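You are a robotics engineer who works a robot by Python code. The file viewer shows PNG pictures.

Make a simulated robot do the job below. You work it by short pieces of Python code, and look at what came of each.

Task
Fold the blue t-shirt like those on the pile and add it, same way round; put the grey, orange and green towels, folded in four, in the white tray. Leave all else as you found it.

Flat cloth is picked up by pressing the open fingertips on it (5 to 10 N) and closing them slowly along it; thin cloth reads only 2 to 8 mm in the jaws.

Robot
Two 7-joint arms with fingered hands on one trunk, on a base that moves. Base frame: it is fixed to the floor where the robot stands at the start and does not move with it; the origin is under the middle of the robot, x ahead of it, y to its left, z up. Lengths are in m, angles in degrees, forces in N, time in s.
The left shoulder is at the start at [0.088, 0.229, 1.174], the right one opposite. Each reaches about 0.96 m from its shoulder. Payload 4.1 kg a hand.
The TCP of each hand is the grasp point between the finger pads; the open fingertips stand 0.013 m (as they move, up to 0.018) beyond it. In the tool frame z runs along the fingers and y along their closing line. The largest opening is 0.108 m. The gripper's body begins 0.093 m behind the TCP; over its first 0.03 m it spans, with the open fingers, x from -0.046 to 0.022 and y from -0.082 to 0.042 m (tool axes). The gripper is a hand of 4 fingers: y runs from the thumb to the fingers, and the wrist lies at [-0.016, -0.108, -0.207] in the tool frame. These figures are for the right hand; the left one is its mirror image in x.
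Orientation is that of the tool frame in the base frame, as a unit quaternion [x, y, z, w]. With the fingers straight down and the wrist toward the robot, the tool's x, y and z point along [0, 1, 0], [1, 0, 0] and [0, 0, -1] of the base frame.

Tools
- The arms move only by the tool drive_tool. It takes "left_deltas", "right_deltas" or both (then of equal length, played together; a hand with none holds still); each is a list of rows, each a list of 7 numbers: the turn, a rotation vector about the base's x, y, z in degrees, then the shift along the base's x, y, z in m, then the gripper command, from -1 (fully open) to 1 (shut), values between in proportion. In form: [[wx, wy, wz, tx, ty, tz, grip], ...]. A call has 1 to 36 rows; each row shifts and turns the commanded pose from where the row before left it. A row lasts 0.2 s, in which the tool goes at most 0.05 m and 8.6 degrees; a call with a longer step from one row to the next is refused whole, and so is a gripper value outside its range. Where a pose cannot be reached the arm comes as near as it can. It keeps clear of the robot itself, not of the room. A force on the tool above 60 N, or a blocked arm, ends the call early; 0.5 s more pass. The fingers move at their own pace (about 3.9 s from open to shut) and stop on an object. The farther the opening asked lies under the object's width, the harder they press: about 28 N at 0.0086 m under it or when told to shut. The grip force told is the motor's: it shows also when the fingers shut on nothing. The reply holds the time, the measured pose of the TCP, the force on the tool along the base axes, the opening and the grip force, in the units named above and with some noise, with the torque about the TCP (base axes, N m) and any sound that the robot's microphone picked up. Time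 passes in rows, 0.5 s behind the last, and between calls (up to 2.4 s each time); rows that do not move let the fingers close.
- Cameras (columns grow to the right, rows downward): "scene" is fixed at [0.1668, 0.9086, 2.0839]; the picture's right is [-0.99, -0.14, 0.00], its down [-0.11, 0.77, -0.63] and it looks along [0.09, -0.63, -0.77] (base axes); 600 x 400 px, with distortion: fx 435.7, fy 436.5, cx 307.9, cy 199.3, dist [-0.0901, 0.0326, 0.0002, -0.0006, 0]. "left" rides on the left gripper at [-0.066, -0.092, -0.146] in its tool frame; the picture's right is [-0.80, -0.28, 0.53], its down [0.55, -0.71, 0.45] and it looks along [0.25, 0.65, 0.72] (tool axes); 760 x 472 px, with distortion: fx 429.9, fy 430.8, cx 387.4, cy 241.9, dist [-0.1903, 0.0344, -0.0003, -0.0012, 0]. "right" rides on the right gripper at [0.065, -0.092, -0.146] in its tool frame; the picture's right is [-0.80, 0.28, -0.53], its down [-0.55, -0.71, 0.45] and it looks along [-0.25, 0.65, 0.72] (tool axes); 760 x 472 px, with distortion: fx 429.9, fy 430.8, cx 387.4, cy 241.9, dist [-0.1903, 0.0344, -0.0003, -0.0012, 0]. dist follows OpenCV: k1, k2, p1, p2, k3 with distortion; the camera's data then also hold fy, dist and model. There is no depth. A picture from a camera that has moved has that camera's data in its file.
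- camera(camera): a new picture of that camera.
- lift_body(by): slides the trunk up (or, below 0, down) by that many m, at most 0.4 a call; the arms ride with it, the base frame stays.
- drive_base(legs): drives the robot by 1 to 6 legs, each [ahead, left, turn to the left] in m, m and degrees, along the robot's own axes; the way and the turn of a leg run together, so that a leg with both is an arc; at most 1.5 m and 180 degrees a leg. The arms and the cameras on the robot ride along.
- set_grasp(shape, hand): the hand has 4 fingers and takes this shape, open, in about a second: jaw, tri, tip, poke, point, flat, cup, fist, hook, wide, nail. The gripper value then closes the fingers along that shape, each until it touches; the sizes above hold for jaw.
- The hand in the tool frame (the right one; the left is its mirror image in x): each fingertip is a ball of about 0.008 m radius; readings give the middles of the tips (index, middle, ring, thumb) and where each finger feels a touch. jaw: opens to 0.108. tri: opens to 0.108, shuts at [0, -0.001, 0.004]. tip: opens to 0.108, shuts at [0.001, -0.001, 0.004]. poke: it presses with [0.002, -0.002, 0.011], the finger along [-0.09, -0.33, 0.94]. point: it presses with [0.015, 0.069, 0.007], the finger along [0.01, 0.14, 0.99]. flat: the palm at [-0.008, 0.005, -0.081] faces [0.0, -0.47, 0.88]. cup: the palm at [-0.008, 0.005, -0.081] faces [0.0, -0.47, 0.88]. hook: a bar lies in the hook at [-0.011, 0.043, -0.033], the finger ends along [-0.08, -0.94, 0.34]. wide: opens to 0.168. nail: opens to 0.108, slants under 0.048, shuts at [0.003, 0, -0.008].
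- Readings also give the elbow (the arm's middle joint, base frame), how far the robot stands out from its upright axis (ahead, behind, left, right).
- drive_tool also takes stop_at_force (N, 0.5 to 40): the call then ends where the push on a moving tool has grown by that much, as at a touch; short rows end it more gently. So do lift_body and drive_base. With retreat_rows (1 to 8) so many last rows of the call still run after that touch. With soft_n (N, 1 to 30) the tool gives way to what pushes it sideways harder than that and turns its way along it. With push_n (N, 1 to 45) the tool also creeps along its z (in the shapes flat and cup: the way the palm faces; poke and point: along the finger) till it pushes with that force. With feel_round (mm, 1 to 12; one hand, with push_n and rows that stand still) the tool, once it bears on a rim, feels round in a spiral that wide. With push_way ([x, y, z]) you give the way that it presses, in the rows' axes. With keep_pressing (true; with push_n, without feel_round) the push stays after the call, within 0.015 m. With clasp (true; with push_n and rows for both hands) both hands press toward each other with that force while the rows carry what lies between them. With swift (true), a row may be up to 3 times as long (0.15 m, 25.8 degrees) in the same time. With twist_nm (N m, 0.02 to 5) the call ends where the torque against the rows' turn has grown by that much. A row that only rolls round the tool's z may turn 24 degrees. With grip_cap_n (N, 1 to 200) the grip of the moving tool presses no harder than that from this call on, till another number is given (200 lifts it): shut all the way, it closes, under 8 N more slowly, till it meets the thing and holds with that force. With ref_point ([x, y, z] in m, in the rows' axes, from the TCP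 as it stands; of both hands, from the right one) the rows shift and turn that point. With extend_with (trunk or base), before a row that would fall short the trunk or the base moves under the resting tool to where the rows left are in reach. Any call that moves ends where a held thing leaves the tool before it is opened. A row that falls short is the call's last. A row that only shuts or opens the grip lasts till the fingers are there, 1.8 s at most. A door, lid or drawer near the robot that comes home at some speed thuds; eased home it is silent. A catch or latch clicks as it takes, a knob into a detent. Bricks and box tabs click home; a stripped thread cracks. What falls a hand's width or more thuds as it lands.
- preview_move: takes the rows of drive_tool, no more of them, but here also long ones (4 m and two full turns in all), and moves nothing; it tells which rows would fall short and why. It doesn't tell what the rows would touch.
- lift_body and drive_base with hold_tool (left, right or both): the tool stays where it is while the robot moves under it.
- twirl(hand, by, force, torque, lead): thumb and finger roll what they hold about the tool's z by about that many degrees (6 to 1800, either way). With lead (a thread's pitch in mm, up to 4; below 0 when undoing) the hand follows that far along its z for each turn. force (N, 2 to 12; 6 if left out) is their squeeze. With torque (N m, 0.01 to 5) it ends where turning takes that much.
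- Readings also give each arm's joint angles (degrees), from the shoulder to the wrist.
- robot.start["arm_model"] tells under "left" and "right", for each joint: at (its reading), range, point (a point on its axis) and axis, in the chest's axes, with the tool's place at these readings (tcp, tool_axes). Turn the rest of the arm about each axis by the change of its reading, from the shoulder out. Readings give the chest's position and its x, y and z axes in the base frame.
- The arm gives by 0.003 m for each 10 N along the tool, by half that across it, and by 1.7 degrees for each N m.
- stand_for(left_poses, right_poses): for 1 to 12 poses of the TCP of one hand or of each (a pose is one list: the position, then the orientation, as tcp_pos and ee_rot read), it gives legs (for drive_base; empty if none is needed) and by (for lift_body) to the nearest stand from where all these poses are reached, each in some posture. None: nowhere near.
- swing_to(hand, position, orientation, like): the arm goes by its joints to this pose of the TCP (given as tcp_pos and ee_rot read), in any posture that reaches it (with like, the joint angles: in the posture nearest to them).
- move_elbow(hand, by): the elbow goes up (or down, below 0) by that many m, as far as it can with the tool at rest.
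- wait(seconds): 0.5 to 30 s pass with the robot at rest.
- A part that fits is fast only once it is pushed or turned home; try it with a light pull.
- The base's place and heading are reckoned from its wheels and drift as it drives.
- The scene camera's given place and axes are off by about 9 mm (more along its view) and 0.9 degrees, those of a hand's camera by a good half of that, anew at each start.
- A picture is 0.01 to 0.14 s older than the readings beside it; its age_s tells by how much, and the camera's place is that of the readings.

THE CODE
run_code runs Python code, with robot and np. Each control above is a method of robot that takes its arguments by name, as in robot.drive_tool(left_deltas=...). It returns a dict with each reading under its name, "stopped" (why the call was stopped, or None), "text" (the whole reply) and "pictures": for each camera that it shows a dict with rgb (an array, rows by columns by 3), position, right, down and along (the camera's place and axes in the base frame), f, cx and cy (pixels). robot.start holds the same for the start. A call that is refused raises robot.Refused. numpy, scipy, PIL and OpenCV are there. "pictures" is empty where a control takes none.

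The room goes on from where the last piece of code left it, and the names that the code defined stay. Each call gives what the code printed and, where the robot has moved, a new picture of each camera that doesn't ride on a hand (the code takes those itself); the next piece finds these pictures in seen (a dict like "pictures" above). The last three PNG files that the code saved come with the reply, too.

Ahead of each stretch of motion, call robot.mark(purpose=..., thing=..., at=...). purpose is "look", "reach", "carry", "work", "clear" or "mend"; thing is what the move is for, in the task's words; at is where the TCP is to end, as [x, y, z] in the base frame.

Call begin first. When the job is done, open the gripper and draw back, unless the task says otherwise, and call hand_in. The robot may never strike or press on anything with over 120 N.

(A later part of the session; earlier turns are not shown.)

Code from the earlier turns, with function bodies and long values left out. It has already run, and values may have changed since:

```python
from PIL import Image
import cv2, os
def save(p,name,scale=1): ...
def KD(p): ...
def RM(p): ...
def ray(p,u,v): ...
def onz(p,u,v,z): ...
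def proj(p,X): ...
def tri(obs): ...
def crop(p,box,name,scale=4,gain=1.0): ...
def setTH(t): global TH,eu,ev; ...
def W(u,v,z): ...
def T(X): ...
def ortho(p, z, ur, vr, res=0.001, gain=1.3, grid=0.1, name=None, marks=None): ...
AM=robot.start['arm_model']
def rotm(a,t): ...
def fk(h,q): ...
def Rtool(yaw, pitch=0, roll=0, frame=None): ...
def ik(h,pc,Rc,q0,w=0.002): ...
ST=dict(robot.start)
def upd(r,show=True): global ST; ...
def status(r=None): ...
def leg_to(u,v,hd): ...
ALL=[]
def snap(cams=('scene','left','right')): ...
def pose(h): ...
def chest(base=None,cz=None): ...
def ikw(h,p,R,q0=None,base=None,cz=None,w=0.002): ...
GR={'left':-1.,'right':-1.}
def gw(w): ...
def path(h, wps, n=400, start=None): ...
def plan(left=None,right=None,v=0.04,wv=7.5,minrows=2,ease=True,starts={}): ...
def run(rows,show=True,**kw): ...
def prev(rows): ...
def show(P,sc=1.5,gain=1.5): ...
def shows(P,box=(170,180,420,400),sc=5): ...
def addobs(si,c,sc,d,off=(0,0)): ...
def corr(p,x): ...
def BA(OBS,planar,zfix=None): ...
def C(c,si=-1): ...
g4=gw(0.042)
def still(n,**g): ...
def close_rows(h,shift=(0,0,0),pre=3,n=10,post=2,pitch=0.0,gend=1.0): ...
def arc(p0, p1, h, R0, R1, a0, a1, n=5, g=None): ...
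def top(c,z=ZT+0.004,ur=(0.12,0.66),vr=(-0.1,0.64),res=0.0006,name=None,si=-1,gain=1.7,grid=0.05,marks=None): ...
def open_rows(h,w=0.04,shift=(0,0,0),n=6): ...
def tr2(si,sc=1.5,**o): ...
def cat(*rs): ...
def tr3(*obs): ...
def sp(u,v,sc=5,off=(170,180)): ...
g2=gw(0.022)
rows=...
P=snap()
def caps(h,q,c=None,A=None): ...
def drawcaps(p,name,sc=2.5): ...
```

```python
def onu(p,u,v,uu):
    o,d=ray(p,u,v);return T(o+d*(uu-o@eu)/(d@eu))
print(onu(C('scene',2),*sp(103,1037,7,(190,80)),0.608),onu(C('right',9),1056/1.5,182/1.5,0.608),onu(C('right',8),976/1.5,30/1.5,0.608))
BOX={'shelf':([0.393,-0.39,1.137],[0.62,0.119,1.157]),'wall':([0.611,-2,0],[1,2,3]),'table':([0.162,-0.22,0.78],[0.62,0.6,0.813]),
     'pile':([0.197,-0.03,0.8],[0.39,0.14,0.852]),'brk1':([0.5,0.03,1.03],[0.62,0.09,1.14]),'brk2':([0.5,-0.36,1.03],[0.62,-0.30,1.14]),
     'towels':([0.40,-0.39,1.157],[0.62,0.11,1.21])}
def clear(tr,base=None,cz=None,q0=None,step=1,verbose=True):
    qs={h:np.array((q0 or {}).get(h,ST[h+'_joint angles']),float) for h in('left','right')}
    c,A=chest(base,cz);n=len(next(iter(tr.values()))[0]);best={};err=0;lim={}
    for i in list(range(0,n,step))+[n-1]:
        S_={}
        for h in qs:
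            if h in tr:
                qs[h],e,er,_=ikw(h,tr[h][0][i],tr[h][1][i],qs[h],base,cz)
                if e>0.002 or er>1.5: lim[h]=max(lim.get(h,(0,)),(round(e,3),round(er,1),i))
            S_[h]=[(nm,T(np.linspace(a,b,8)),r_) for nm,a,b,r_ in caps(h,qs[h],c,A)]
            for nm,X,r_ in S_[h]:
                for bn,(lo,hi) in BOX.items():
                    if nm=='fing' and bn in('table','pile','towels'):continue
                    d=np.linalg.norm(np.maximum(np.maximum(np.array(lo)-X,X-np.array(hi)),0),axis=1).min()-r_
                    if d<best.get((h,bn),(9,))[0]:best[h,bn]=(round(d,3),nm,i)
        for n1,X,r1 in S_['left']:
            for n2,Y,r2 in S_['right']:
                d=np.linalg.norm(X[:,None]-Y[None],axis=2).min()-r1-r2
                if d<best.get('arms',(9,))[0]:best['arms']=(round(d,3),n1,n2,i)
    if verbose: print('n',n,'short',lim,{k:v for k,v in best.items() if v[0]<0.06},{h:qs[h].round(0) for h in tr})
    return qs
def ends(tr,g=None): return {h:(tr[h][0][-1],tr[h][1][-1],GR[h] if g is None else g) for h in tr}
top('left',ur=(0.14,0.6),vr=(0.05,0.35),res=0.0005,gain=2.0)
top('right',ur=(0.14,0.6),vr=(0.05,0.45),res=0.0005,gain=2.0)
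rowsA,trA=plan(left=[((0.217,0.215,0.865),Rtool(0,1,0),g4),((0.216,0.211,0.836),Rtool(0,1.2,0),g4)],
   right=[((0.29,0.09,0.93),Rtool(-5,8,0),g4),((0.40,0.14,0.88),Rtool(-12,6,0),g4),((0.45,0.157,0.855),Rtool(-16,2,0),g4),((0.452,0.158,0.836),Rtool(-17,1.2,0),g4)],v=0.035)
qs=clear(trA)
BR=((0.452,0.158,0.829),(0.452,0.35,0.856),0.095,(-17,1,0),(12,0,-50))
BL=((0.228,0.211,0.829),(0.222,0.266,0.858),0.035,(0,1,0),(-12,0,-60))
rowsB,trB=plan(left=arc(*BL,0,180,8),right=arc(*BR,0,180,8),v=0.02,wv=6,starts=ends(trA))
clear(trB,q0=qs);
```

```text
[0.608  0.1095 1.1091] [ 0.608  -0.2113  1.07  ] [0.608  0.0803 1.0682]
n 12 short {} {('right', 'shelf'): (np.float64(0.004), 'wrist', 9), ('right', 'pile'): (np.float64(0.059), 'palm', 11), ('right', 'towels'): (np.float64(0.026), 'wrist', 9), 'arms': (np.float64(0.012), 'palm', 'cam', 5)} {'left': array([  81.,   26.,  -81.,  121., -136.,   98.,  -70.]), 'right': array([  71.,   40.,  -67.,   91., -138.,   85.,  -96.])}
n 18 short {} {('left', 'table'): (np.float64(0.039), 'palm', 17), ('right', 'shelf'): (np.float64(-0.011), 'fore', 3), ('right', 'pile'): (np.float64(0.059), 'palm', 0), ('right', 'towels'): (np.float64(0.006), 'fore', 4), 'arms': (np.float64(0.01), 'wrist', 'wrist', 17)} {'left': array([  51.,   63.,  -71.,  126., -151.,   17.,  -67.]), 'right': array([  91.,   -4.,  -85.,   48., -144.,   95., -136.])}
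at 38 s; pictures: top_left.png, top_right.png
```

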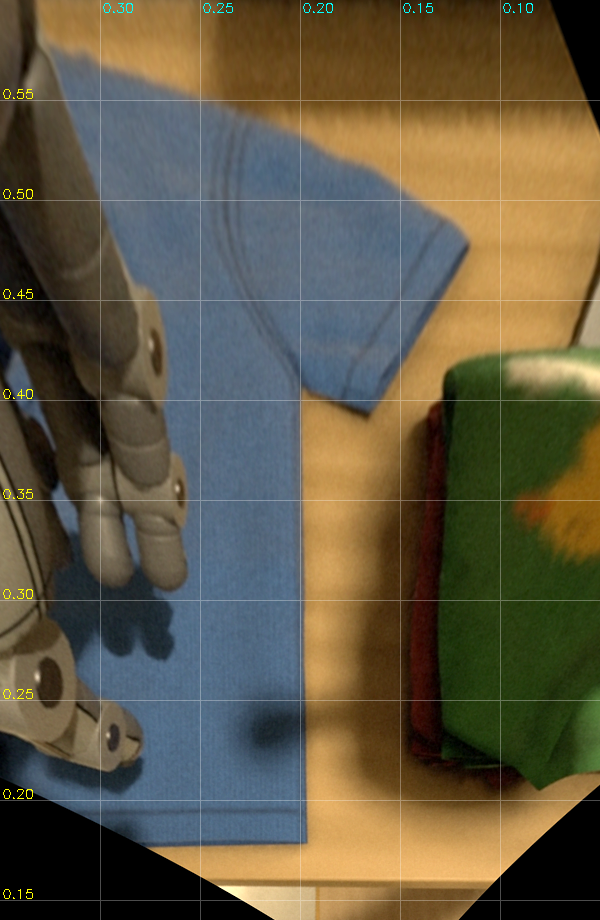

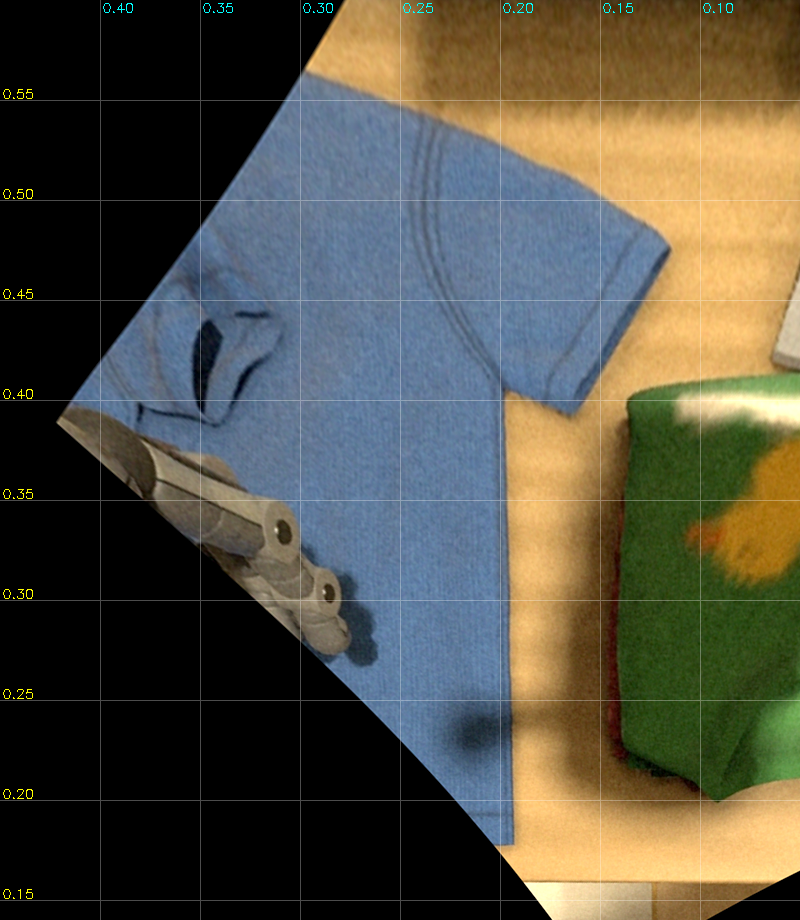

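```python
BOX['brk1']=([0.5,0.06,1.06],[0.62,0.10,1.14]);BOX['brk2']=([0.5,-0.37,1.06],[0.62,-0.19,1.14])
print('A: right far')
for yaw,p1 in((0,0),(-17,15),(0,12),(-35,0)):
    st=dict(left=(W(0.216,0.211,0.829),Rtool(0,1,0),1),right=(W(0.452,0.158,0.829),Rtool(yaw,1,0),1))
    BR=((0.452,0.158,0.829),(0.452,0.35,0.856),0.085,(yaw,1,0),(5,0,-45))
    wr=arc(*BR,0,180,8)
    wr=[(w[0],w[1]@rotm([1,0,0],-np.radians(p1*np.sin(np.pi*min(1,(i+1)/5)))),None) for i,w in enumerate(wr)]
    rowsB,trB=plan(left=arc(*BL,0,180,8),right=wr,v=0.02,wv=6,starts=st);print(yaw,p1);clear(trB,q0=qs)
print('B: left far')
for yaw,ry,rr in((-17,20,-45),(-17,35,-50),(0,35,-50)):
    st=dict(right=(W(0.216,0.213,0.829),Rtool(0,1,0),1),left=(W(0.452,0.158,0.829),Rtool(yaw,1,0),1))
    a=((0.452,0.158,0.829),(0.452,0.35,0.858),0.09,(yaw,1,0),(15,0,-60))
    b=((0.228,0.213,0.829),(0.222,0.266,0.858),0.035,(0,1,0),(ry,0,rr))
    rowsB,trB=plan(left=arc(*a,0,180,8),right=arc(*b,0,180,8),v=0.02,wv=6,starts=st);print(yaw);clear(trB,q0=dict(left=[94,26,-98,82,-129,83,-116],right=ST['right_joint angles']))
```

```text
A: right far
0 0
n 17 short {} {('left', 'table'): (np.float64(0.039), 'palm', 16), ('right', 'shelf'): (np.float64(-0.014), 'fore', 3), ('right', 'pile'): (np.float64(0.057), 'palm', 0), ('right', 'towels'): (np.float64(0.003), 'fore', 4), 'arms': (np.float64(0.028), 'wrist', 'wrist', 16)} {'left': array([  51.,   63.,  -71.,  126., -151.,   17.,  -67.]), 'right': array([  91.,   -5.,  -82.,   43., -141.,   96., -133.])}
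-17 15
n 17 short {} {('left', 'table'): (np.float64(0.039), 'palm', 16), ('right', 'shelf'): (np.float64(0.021), 'fore', 1), ('right', 'pile'): (np.float64(0.054), 'palm', 0), ('right', 'towels'): (np.float64(0.035), 'fore1', 9), 'arms': (np.float64(0.028), 'wrist', 'wrist', 16)} {'left': array([  51.,   63.,  -71.,  126., -151.,   17.,  -67.]), 'right': array([  90.,   -5.,  -80.,   44., -144.,   97., -134.])}
0 12
n 17 short {} {('left', 'table'): (np.float64(0.039), 'palm', 16), ('right', 'shelf'): (np.float64(0.006), 'wrist', 2), ('right', 'pile'): (np.float64(0.057), 'palm', 0), ('right', 'towels'): (np.float64(0.029), 'wrist', 2), 'arms': (np.float64(0.028), 'wrist', 'wrist', 16)} {'left': array([  51.,   63.,  -71.,  126., -151.,   17.,  -67.]), 'right': array([  90.,   -5.,  -80.,   44., -144.,   97., -134.])}
-35 0
n 17 short {} {('left', 'table'): (np.float64(0.039), 'palm', 16), ('right', 'shelf'): (np.float64(-0.01), 'fore', 4), ('right', 'pile'): (np.float64(0.051), 'palm', 0), ('right', 'towels'): (np.float64(0.007), 'fore', 5), 'arms': (np.float64(0.028), 'wrist', 'wrist', 16)} {'left': array([  51.,   63.,  -71.,  126., -151.,   17.,  -67.]), 'right': array([  90.,   -5.,  -81.,   43., -143.,   96., -134.])}
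B: left far
-17
n 18 short {} {('left', 'table'): (np.float64(0.039), 'palm', 17), ('right', 'pile'): (np.float64(0.05), 'palm', 0)} {'left': array([  45.,   55.,  -52.,   97., -138.,   22.,  -80.]), 'right': array([  96.,    9.,  -94.,  108., -128.,  114.,  -97.])}
-17
n 18 short {} {('left', 'table'): (np.float64(0.039), 'palm', 17), ('right', 'pile'): (np.float64(0.05), 'palm', 0)} {'left': array([  45.,   55.,  -52.,   97., -138.,   22.,  -80.]), 'right': array([  96.,    9.,  -96.,  116., -137.,  113., -106.])}
0
n 18 short {} {('left', 'shelf'): (np.float64(0.045), 'wrist', 0), ('left', 'table'): (np.float64(0.039), 'palm', 17), ('right', 'pile'): (np.float64(0.05), 'palm', 0)} {'left': array([  48.,   57.,  -57.,   98., -142.,   22.,  -73.]), 'right': array([  96.,    9.,  -96.,  116., -137.,  113., -106.])}
at 38 s; pictures: none, as the robot has not moved
```

```python
rowsA,trA=plan(left=[((0.36,0.26,0.905),Rtool(-10,1,0),g4),((0.44,0.19,0.875),Rtool(-22,1,0),g4),((0.448,0.153,0.852),Rtool(-25,1.2,0),g4),((0.448,0.151,0.834),Rtool(-25,1.2,0),g4)],
   right=[((0.20,0.06,0.95),Rtool(0,1,0),g4),((0.205,0.17,0.90),Rtool(0,1,0),g4),((0.216,0.211,0.86),Rtool(0,1.2,0),g4),((0.217,0.214,0.834),Rtool(0,1.2,0),g4)],v=0.03)
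qs=clear(trA);prev(rowsA)
BL=((0.448,0.151,0.829),(0.448,0.362,0.866),0.092,(-25,1,0),(18,0,-70))
BR=((0.229,0.214,0.829),(0.222,0.260,0.853),0.022,(0,1,0),(25,0,-45))
rowsB,trB=plan(left=arc(*BL,0,180,8),right=arc(*BR,0,180,8),v=0.022,wv=6,starts=ends(trA))
clear(trB,q0=qs);
```

```text
n 15 short {'right': (np.float64(0.005), np.float64(1.7), 6)} {('right', 'pile'): (np.float64(0.055), 'palm', 14), 'arms': (np.float64(0.051), 'cam', 'fing', 10)} {'left': array([  81.,   25.,  -78.,   75., -123.,   55., -129.]), 'right': array([ 113.,   25., -116.,  128., -129.,   69.,  -40.])}
14 rows; right hand would fall short: row 6 (row 6: joint 4 at its end (1 is at the shoulder); short by 0.012 m and 0.0 degrees; the last pose is in reach with the trunk moved by 0.05 m; with extend_with the robot looks for a place from which the rows are in reach)
left fingertips at the last pose, as now bent (base frame): [[0.408, 0.268, 0.831], [0.41, 0.286, 0.831], [0.414, 0.304, 0.834], [0.353, 0.285, 0.831]]
right fingertips at the last pose, as now bent (base frame): [[0.166, 0.288, 0.831], [0.173, 0.27, 0.831], [0.178, 0.254, 0.834], [0.115, 0.26, 0.831]]
n 18 short {} {('left', 'table'): (np.float64(0.032), 'palm', 17), ('right', 'pile'): (np.float64(0.055), 'palm', 0)} {'left': array([  32.,   50.,  -39.,   97., -134.,   18.,  -89.]), 'right': array([ 126.,   -3., -118.,  109., -108.,   79.,  -79.])}
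at 38 s; pictures: scene
```

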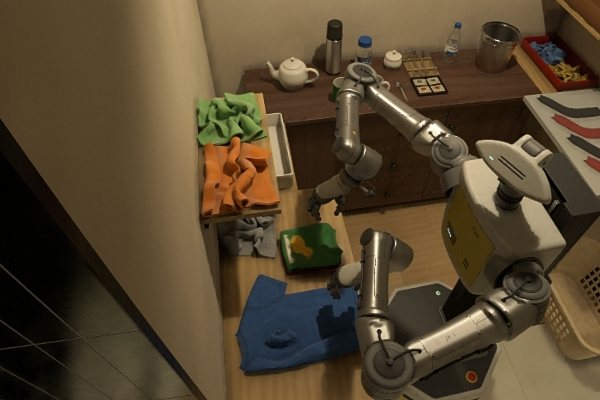

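```python
rowsA,trA=plan(left=[((0.36,0.27,0.905),Rtool(-10,1,0),g4),((0.445,0.19,0.875),Rtool(-22,1,0),g4),((0.448,0.153,0.852),Rtool(-25,1.2,0),g4),((0.448,0.151,0.832),Rtool(-25,1.2,0),g4)],
   right=[((0.235,0.05,0.96),Rtool(2,1,0),g4),((0.22,0.16,0.90),Rtool(2,1,0),g4),((0.217,0.211,0.86),Rtool(0,1.2,0),g4),((0.217,0.214,0.832),Rtool(0,1.2,0),g4)],v=0.03)
qs=clear(trA);r=prev(rowsA)
if 'every row' in r['text']:
    robot.mark(purpose='reach',thing='blue t-shirt',at=W(0.448,0.151,0.829).tolist())
    r=run(rowsA)
    P=snap();show(P)
```

```text
n 16 short {} {('right', 'pile'): (np.float64(0.053), 'palm', 15), 'arms': (np.float64(0.044), 'cam', 'palm', 11)} {'left': array([  81.,   25.,  -78.,   75., -123.,   55., -129.]), 'right': array([  69.,   36.,  -73.,  130., -142.,  103.,  -79.])}
15 rows; every row is in reach
left fingertips at the last pose, as now bent (base frame): [[0.408, 0.268, 0.829], [0.41, 0.286, 0.829], [0.413, 0.304, 0.832], [0.353, 0.285, 0.828]]
right fingertips at the last pose, as now bent (base frame): [[0.166, 0.288, 0.829], [0.173, 0.27, 0.829], [0.178, 0.254, 0.832], [0.115, 0.26, 0.829]]
t=41.5 stopped=None
 L uvz=[0.4479 0.1515 0.832 ] w=0.0407 gf=0.1 F=[-1.1  0.2 -0.7] q=[  82   25  -79   76 -124   55 -127] elb=[0.24 0.52 1.12]
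 R uvz=[0.2172 0.2154 0.8317] w=0.0421 gf=0.0 F=[-1.  -0.2  0.6] q=[  76   36  -79  130 -139  100  -72] elb=[ 0.23 -0.1   1.1 ]
 base uv=[-0.229  0.242] hd=18.6 chest z=1.141
snap 12
at 41 s; pictures: scene, l.png, r.png
```

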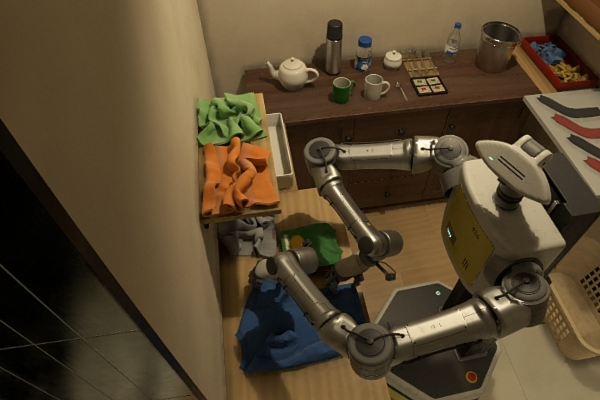

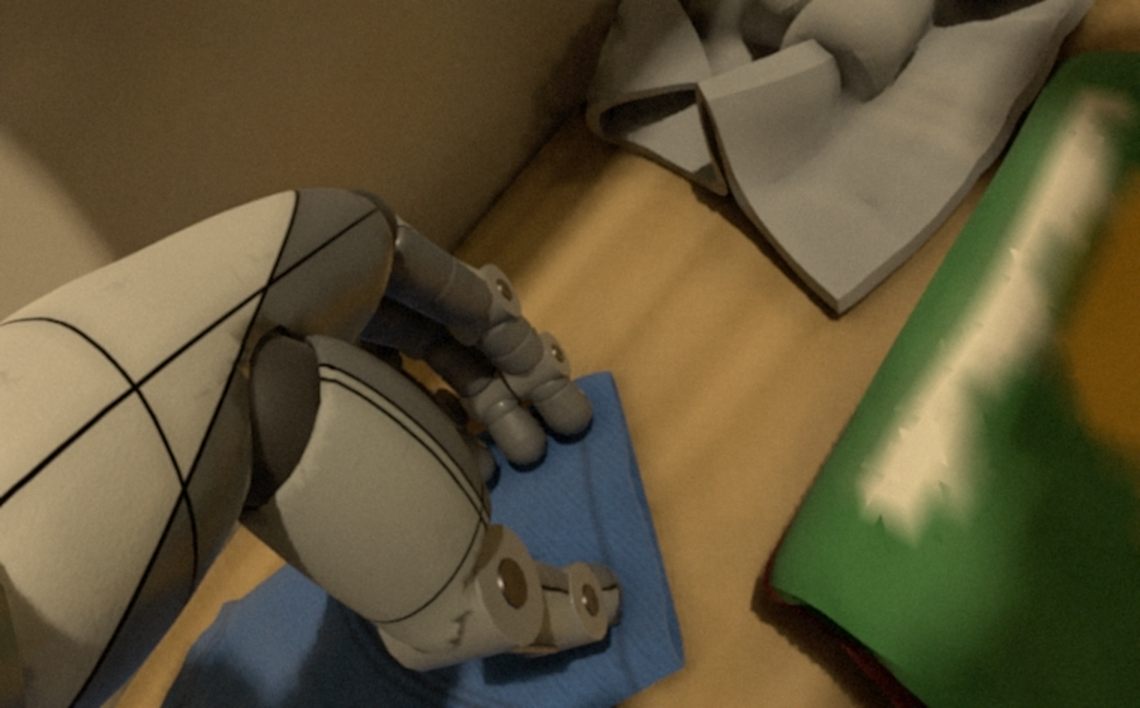

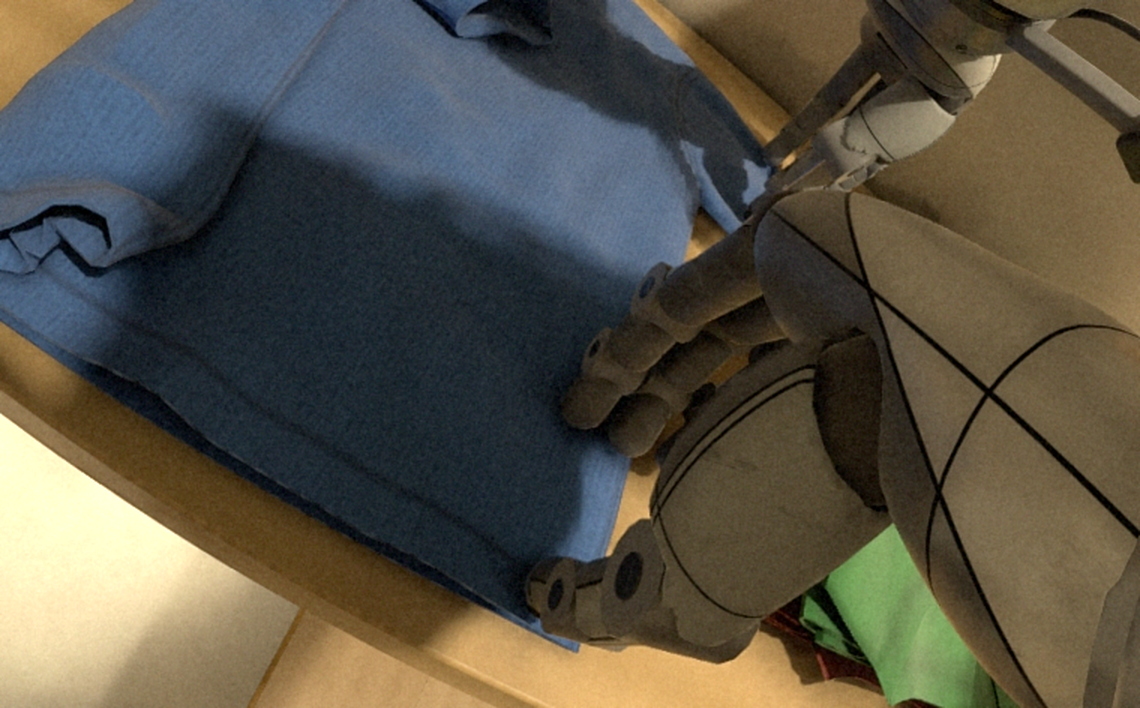

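```python
robot.mark(purpose='work',thing='blue t-shirt',at=W(*BL[1]).tolist())
r=run(dict(left_deltas=close_rows('left',pre=4,post=1),right_deltas=close_rows('right',(0.014,0,0),pre=4,post=1)),push_n=8)
print(ST['left_fingertips'],ST['right_fingertips'])
rows,tr=plan(left=arc(*BL,0,90),right=arc(*BR,0,90),v=0.022,wv=6)
r=run(rows)
P=snap();show(P);top('scene');
```

```text
t=45.0 stopped=None
 L uvz=[0.4493 0.1517 0.8277] w=0.0038 gf=28.5 F=[-1.9  1.2  8.1] q=[  82   25  -79   76 -124   54 -127] elb=[0.24 0.52 1.12]
 R uvz=[0.2313 0.2153 0.8273] w=0.0054 gf=27.5 F=[-0.9 -0.7  9.4] q=[  75   37  -80  128 -140   97  -74] elb=[ 0.23 -0.11  1.1 ]
 base uv=[-0.229  0.242] hd=18.6 chest z=1.141
[[-0.0139, 0.0107, 0.003], [0.0102, 0.0031, -0.0001], [0.0279, 0.0068, 0.0007], [-0.004, 0.0035, -0.0015]] [[0.015, 0.0062, 0.0028], [-0.0097, 0.0106, 0.0027], [-0.0266, 0.0073, 0.0003], [0.0028, -0.0012, -0.0006]]
t=47.4 stopped=stopped in row 8 (left hand): the held thing left the tool; the commanded pose is now the measured one
 L uvz=[0.4466 0.2219 0.9222] w=0.0000 gf=2.7 F=[-2.3  1.3 -1.6] q=[  75   43  -67   89 -115   48 -113] elb=[0.21 0.64 1.12]
 R uvz=[0.2264 0.2296 0.8544] w=0.0002 gf=28.0 F=[-0.5 -0.3  0.5] q=[  89   28  -87  122 -129  101  -82] elb=[ 0.25 -0.02  1.17]
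 base uv=[-0.229  0.242] hd=18.6 chest z=1.145
snap 13
at 47 s; pictures: scene, l.png, r.png, top_scene.png
```

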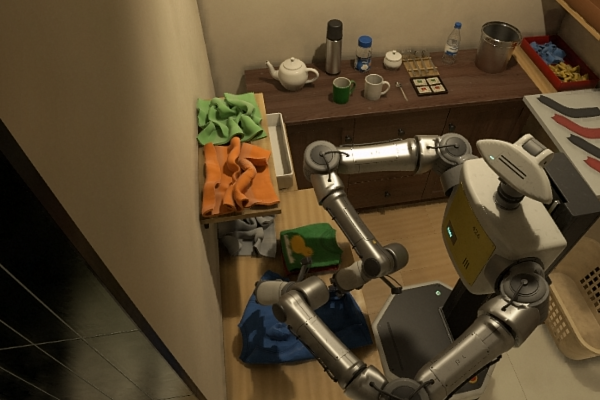

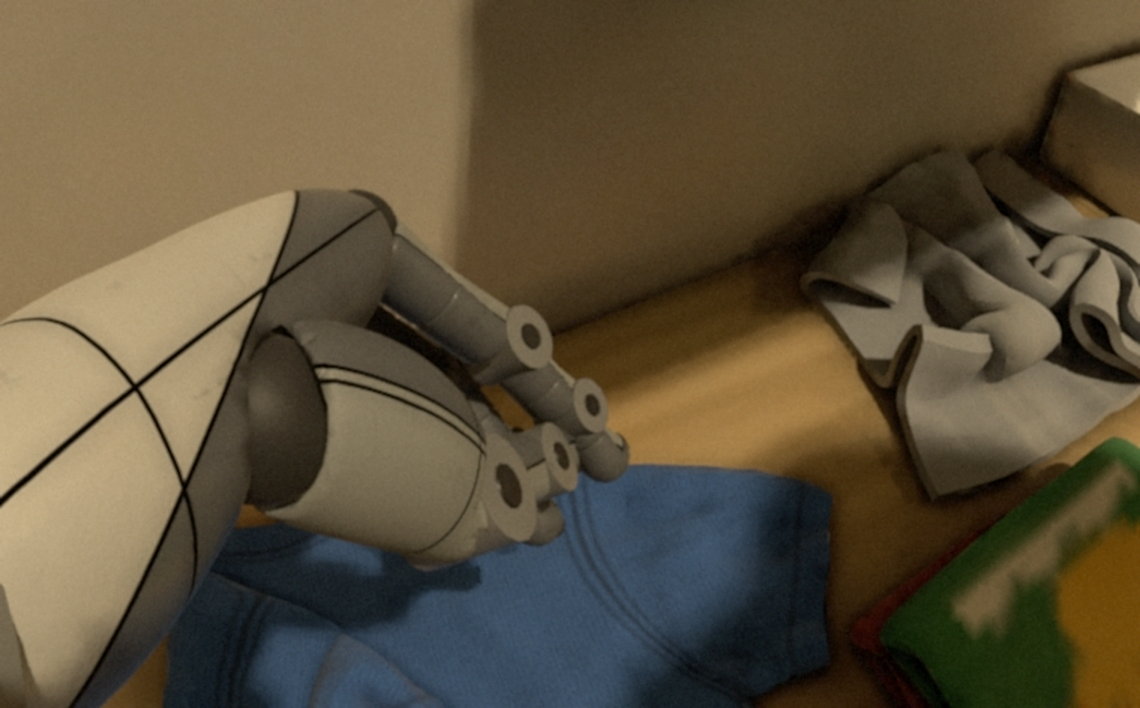

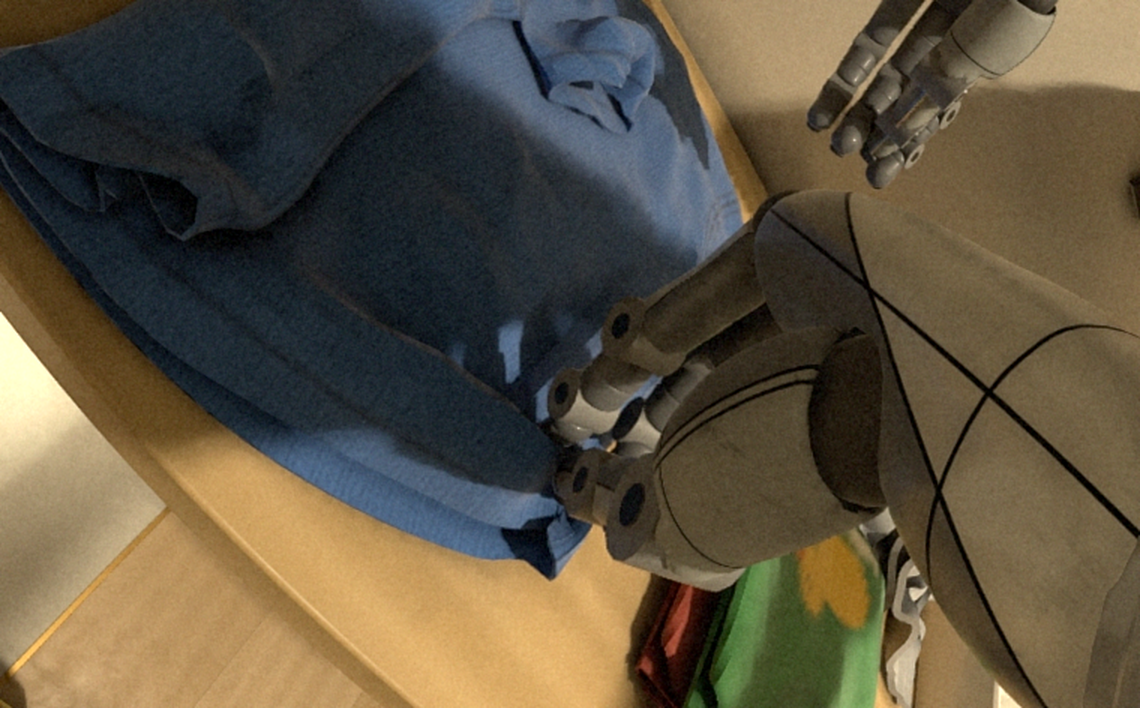

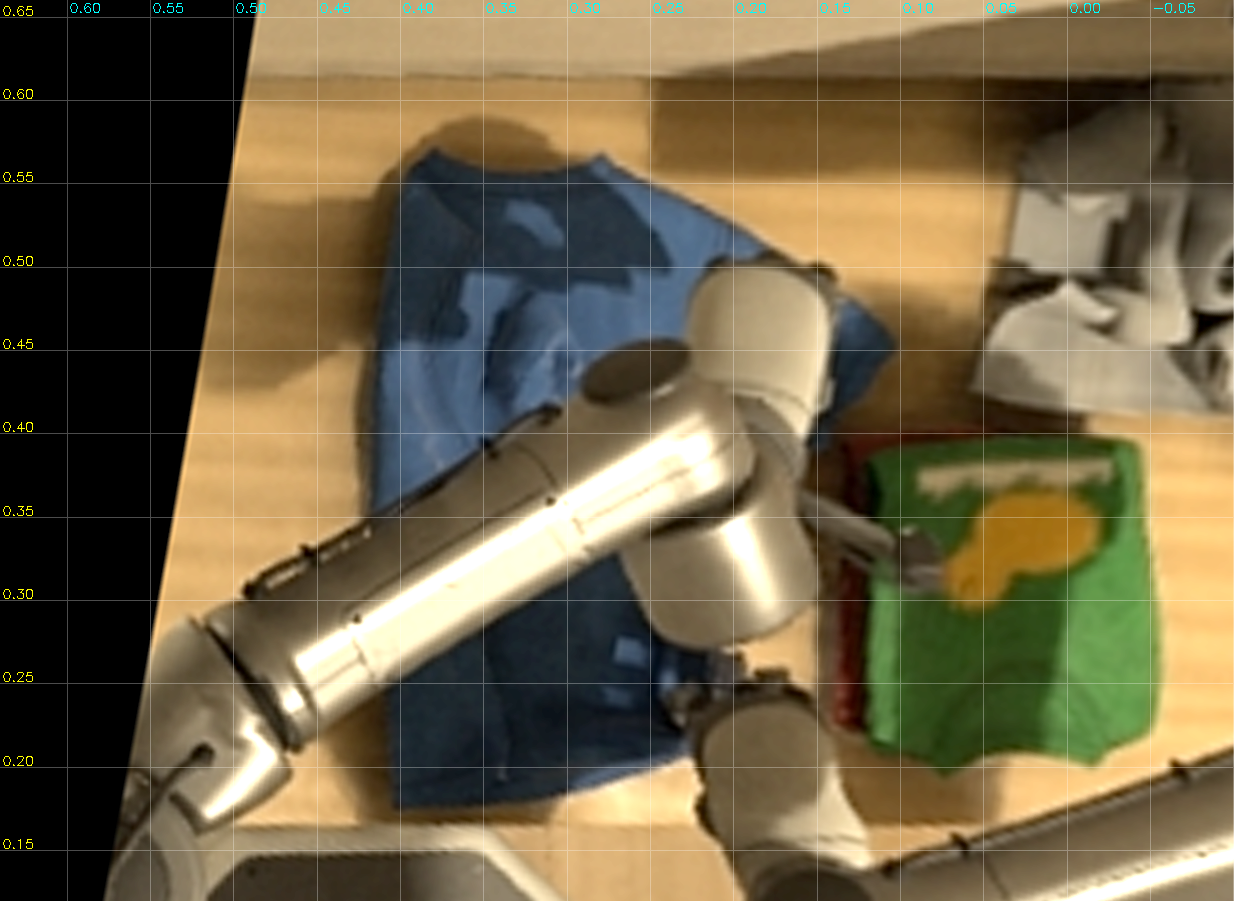

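```python
print(ST['left_fingertips'],ST['right_fingertips']);print(r['text'])
top('left',ur=(0.3,0.62),vr=(-0.25,0.45),res=0.0005,gain=2.0)
top('right',ur=(0.14,0.62),vr=(0.1,0.48),res=0.0005,gain=2.2)
crop(P['right'],(280,200,460,420),'c.png',5,2.5)
```

```text
[[-0.0145, 0.0075, 0.0054], [0.0116, -0.0016, 0.001], [0.0272, 0.0047, 0.0013], [-0.0053, 0.012, -0.0038]] [[0.0137, 0.0086, 0.0046], [-0.0096, 0.0099, 0.0033], [-0.0264, 0.0023, 0.0011], [0.003, 0.0021, -0.0018]]
clock: 47.4
left_tcp_pos: [0.3586, 0.3465, 0.9222]
left_ee_rot: [0.63, 0.741, -0.148, 0.182]
left_wrist_force: [-2.3, 1.3, -1.6]
left_moment: [-0.22, -0.26, -0.14]
left_grip_width: 0.0
left_gripper_force: 2.7
left_shape: jaw
left_fingertips: [[-0.0145, 0.0075, 0.0054], [0.0116, -0.0016, 0.001], [0.0272, 0.0047, 0.0013], [-0.0053, 0.012, -0.0038]]
left_joint angles: [74.6, 43.0, -67.3, 89.4, -115.1, 48.5, -112.6]
left_elbow: [0.001, 0.675, 1.123]
right_tcp_pos: [0.1464, 0.2873, 0.8544]
right_ee_rot: [0.515, 0.843, -0.079, 0.135]
right_wrist_force: [-0.5, -0.3, 0.5]
right_moment: [0.29, -0.1, 0.13]
right_grip_width: 0.0002
right_gripper_force: 28.0
right_shape: jaw
right_fingertips: [[0.0137, 0.0086, 0.0046], [-0.0096, 0.0099, 0.0033], [-0.0264, 0.0023, 0.0011], [0.003, 0.0021, -0.0018]]
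right_joint angles: [88.9, 27.5, -87.4, 122.0, -129.2, 101.4, -81.9]
right_elbow: [0.244, 0.056, 1.172]
left joints allow a turn about the tool's z of: [30.0, -150.0]
right joints allow a turn about the tool's z of: [110.0, -70.0]
trunk travel left (down, up): [-0.652, 0.288]
robot x, y, heading: [-0.2913, 0.1619, 18.6]
stands out: [0.73, 0.29, 0.47, 0.34]
chest position: [-0.2864, 0.1662, 1.1454]
chest axes: [[0.9489, 0.3156, -0.0047], [-0.3156, 0.9489, -0.0009], [0.0041, 0.0023, 1.0]]
stopped in row 8 (left hand): the held thing left the tool; the commanded pose is now the measured one
at 47 s; pictures: top_left.png, top_right.png, c.png
```

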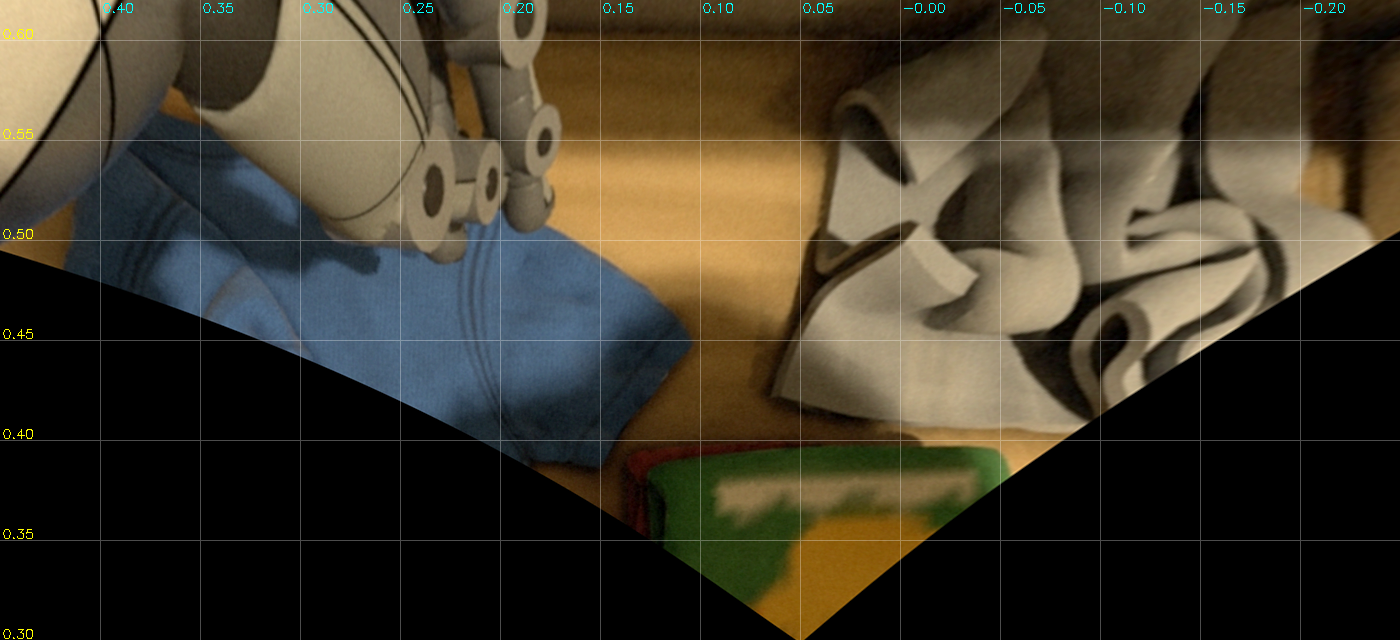

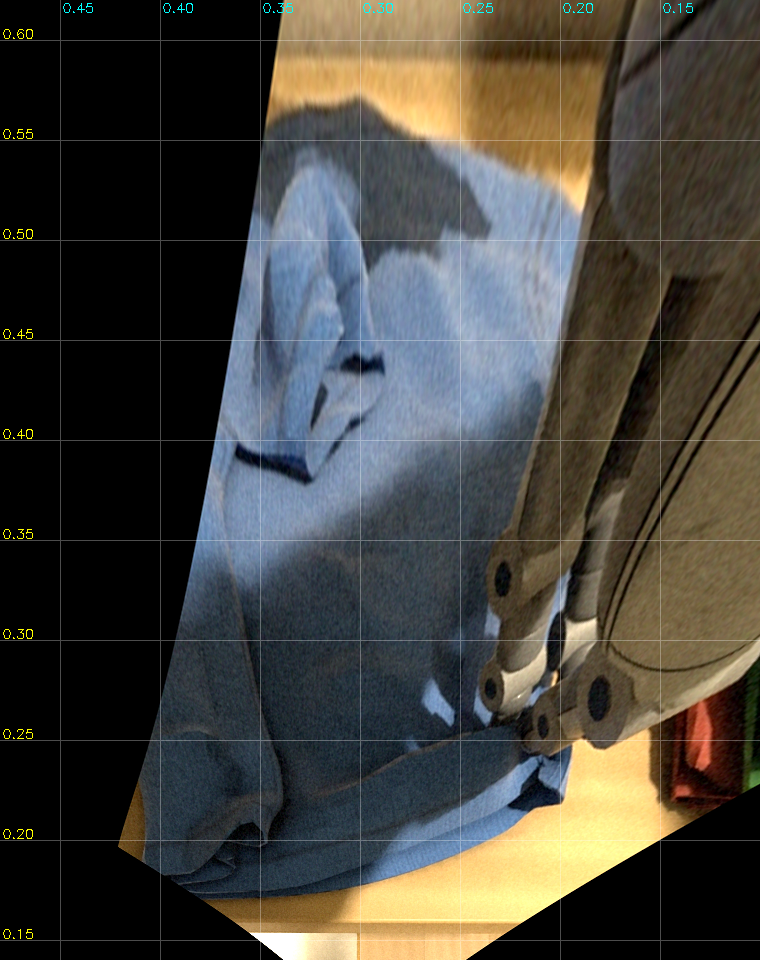

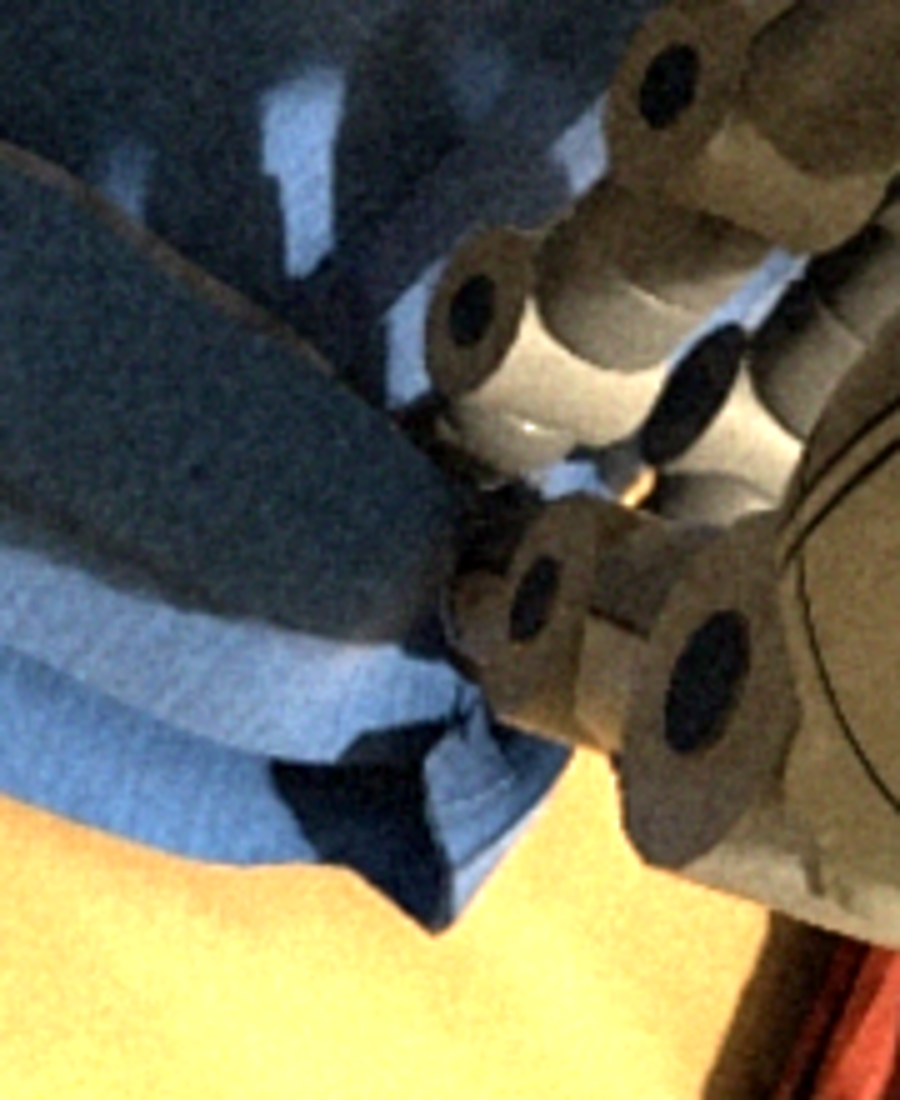

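```python
GR['left']=1.0
rowsA,trA=plan(left=[((0.442,0.185,0.895),Rtool(-15,1,-15),g4),((0.438,0.147,0.858),Rtool(-25,1.2,0),g4),((0.437,0.143,0.832),Rtool(-25,1.2,0),g4)],v=0.016,wv=6)
for row in rowsA['left_deltas']: row[6]=g4
qs=clear(trA)
robot.mark(purpose='mend',thing='blue t-shirt',at=W(0.437,0.143,0.829).tolist())
r=run(cat(rowsA,still(len(rowsA['left_deltas']),right=None)) if False else dict(rowsA,**still(len(rowsA['left_deltas']),right=None)),grip_cap_n=12)
print(ST['left_fingertips'],ST['right_fingertips'])
P=snap();show(P)
```

```text
n 11 short {} {('left', 'pile'): (np.float64(0.053), 'palm', 10), 'arms': (np.float64(0.056), 'wrist', 'palm', 10)} {'left': array([  82.,   24.,  -79.,   76., -124.,   55., -126.])}
t=50.6 stopped=None
 L uvz=[0.4371 0.1414 0.8323] w=0.0425 gf=0.0 F=[-0.5 -0.9  0.2] q=[  82   24  -80   77 -125   56 -124] elb=[0.24 0.51 1.12]
 R uvz=[0.2265 0.2287 0.8544] w=0.0000 gf=11.7 F=[-0.3 -0.4  0. ] q=[  89   28  -87  122 -129  101  -82] elb=[ 0.25 -0.02  1.17]
 base uv=[-0.229  0.242] hd=18.6 chest z=1.145
[[-0.0091, 0.0278, 0.004], [0.0107, 0.0278, 0.0045], [0.0276, 0.0287, -0.0004], [0.0019, -0.0291, 0.0031]] [[0.0109, 0.0122, 0.0058], [-0.01, 0.0101, 0.0054], [-0.0273, 0.001, 0.0015], [0.0032, 0.0013, 0.0007]]
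snap 14
at 51 s; pictures: scene, l.png, r.png
```

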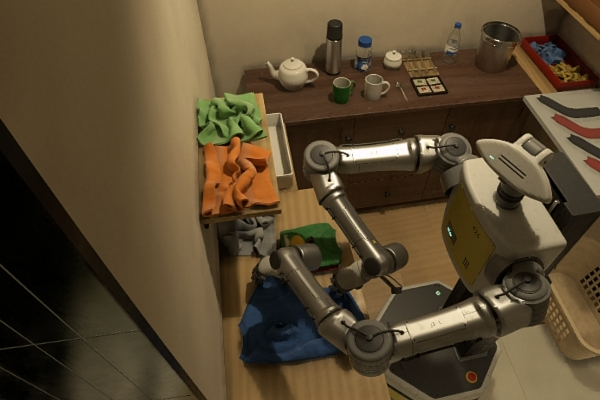

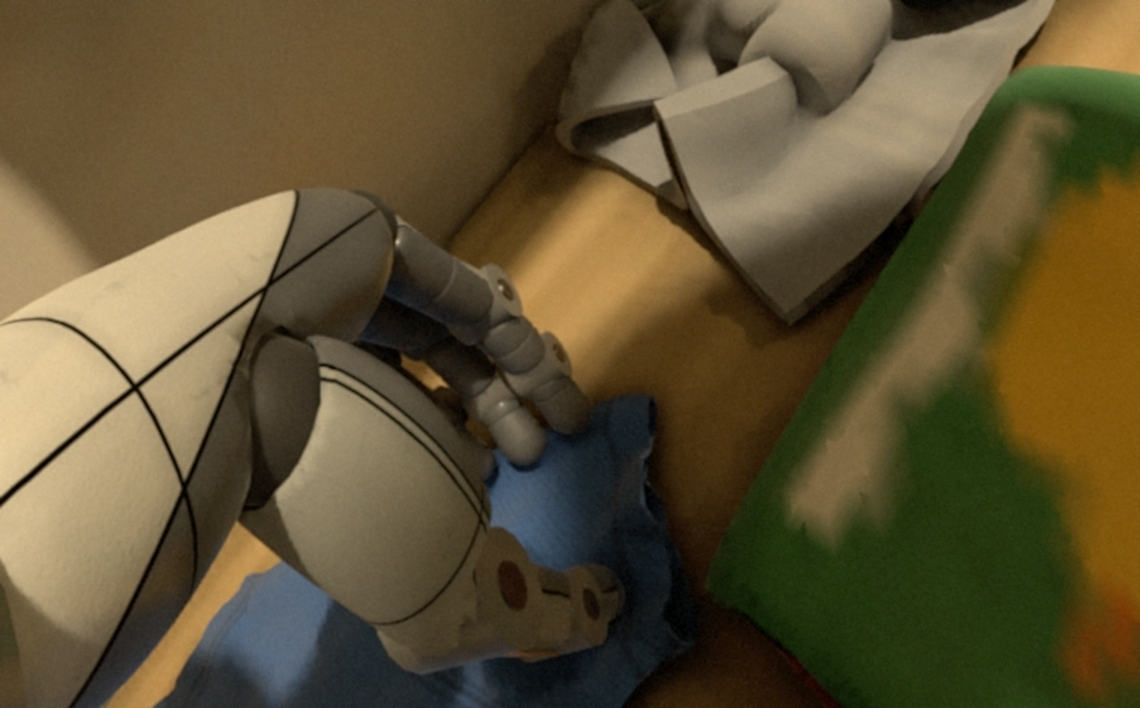

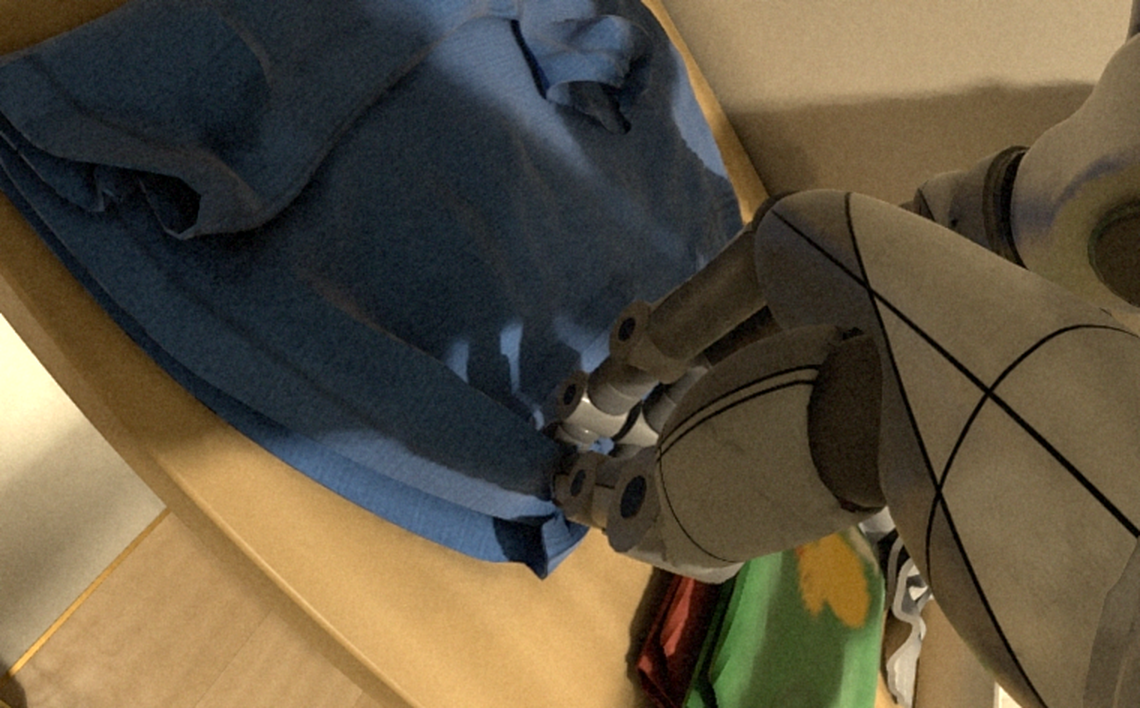

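```python
r=run(dict(left_deltas=close_rows('left',pre=4,post=2)),push_n=8,grip_cap_n=12)
print(ST['left_fingertips'])
robot.mark(purpose='work',thing='blue t-shirt',at=W(0.44,0.337,0.866).tolist())
rows,tr=plan(left=[((0.438,0.157,0.853),Rtool(-22,1,-6)),((0.44,0.195,0.89),Rtool(-14,1,-20)),((0.44,0.24,0.912),Rtool(-4,1,-35))],
             right=[((0.226,0.232,0.854),Rtool(12,0,-22)),((0.225,0.236,0.854),Rtool(14,0,-26)),((0.224,0.24,0.854),Rtool(17,0,-31))],v=0.02,wv=6)
r=run(rows)
print(ST['left_fingertips'],ST['right_fingertips'])
P=snap();show(P);top('scene');
```

```text
t=55.3 stopped=None
 L uvz=[0.4376 0.1406 0.8273] w=0.0110 gf=11.6 F=[-0.2  0.7  8.2] q=[  82   24  -80   77 -125   55 -125] elb=[0.24 0.51 1.12]
 R uvz=[0.2261 0.2289 0.8546] w=0.0000 gf=11.9 F=[-0.3 -0.4  0.3] q=[  89   28  -87  122 -129  101  -82] elb=[ 0.25 -0.02  1.17]
 base uv=[-0.229  0.242] hd=18.6 chest z=1.145
[[-0.0082, 0.012, 0.0023], [0.01, 0.012, 0.0031], [0.0286, 0.0096, -0.0001], [-0.0016, -0.005, 0.0015]]
t=58.4 stopped=None
 L uvz=[0.4392 0.2397 0.9075] w=0.0050 gf=11.7 F=[-1.9 -0.6 -0.4] q=[  69   47  -66   94 -119   43 -106] elb=[0.19 0.67 1.1 ]
 R uvz=[0.2247 0.2396 0.854 ] w=0.0000 gf=11.8 F=[ 1.4 -0.5 -1.6] q=[  99   18  -97  117 -125  100  -85] elb=[0.25 0.06 1.21]
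 base uv=[-0.229  0.242] hd=18.6 chest z=1.147
[[-0.0079, 0.0104, 0.0051], [0.0094, 0.0102, 0.0035], [0.0278, 0.006, 0.0002], [-0.0011, -0.0064, 0.0028]] [[0.0113, 0.0115, 0.0062], [-0.01, 0.0101, 0.0054], [-0.0273, 0.001, 0.0015], [0.0028, 0.0017, 0.0002]]
snap 15
at 58 s; pictures: scene, l.png, r.png, top_scene.png
```

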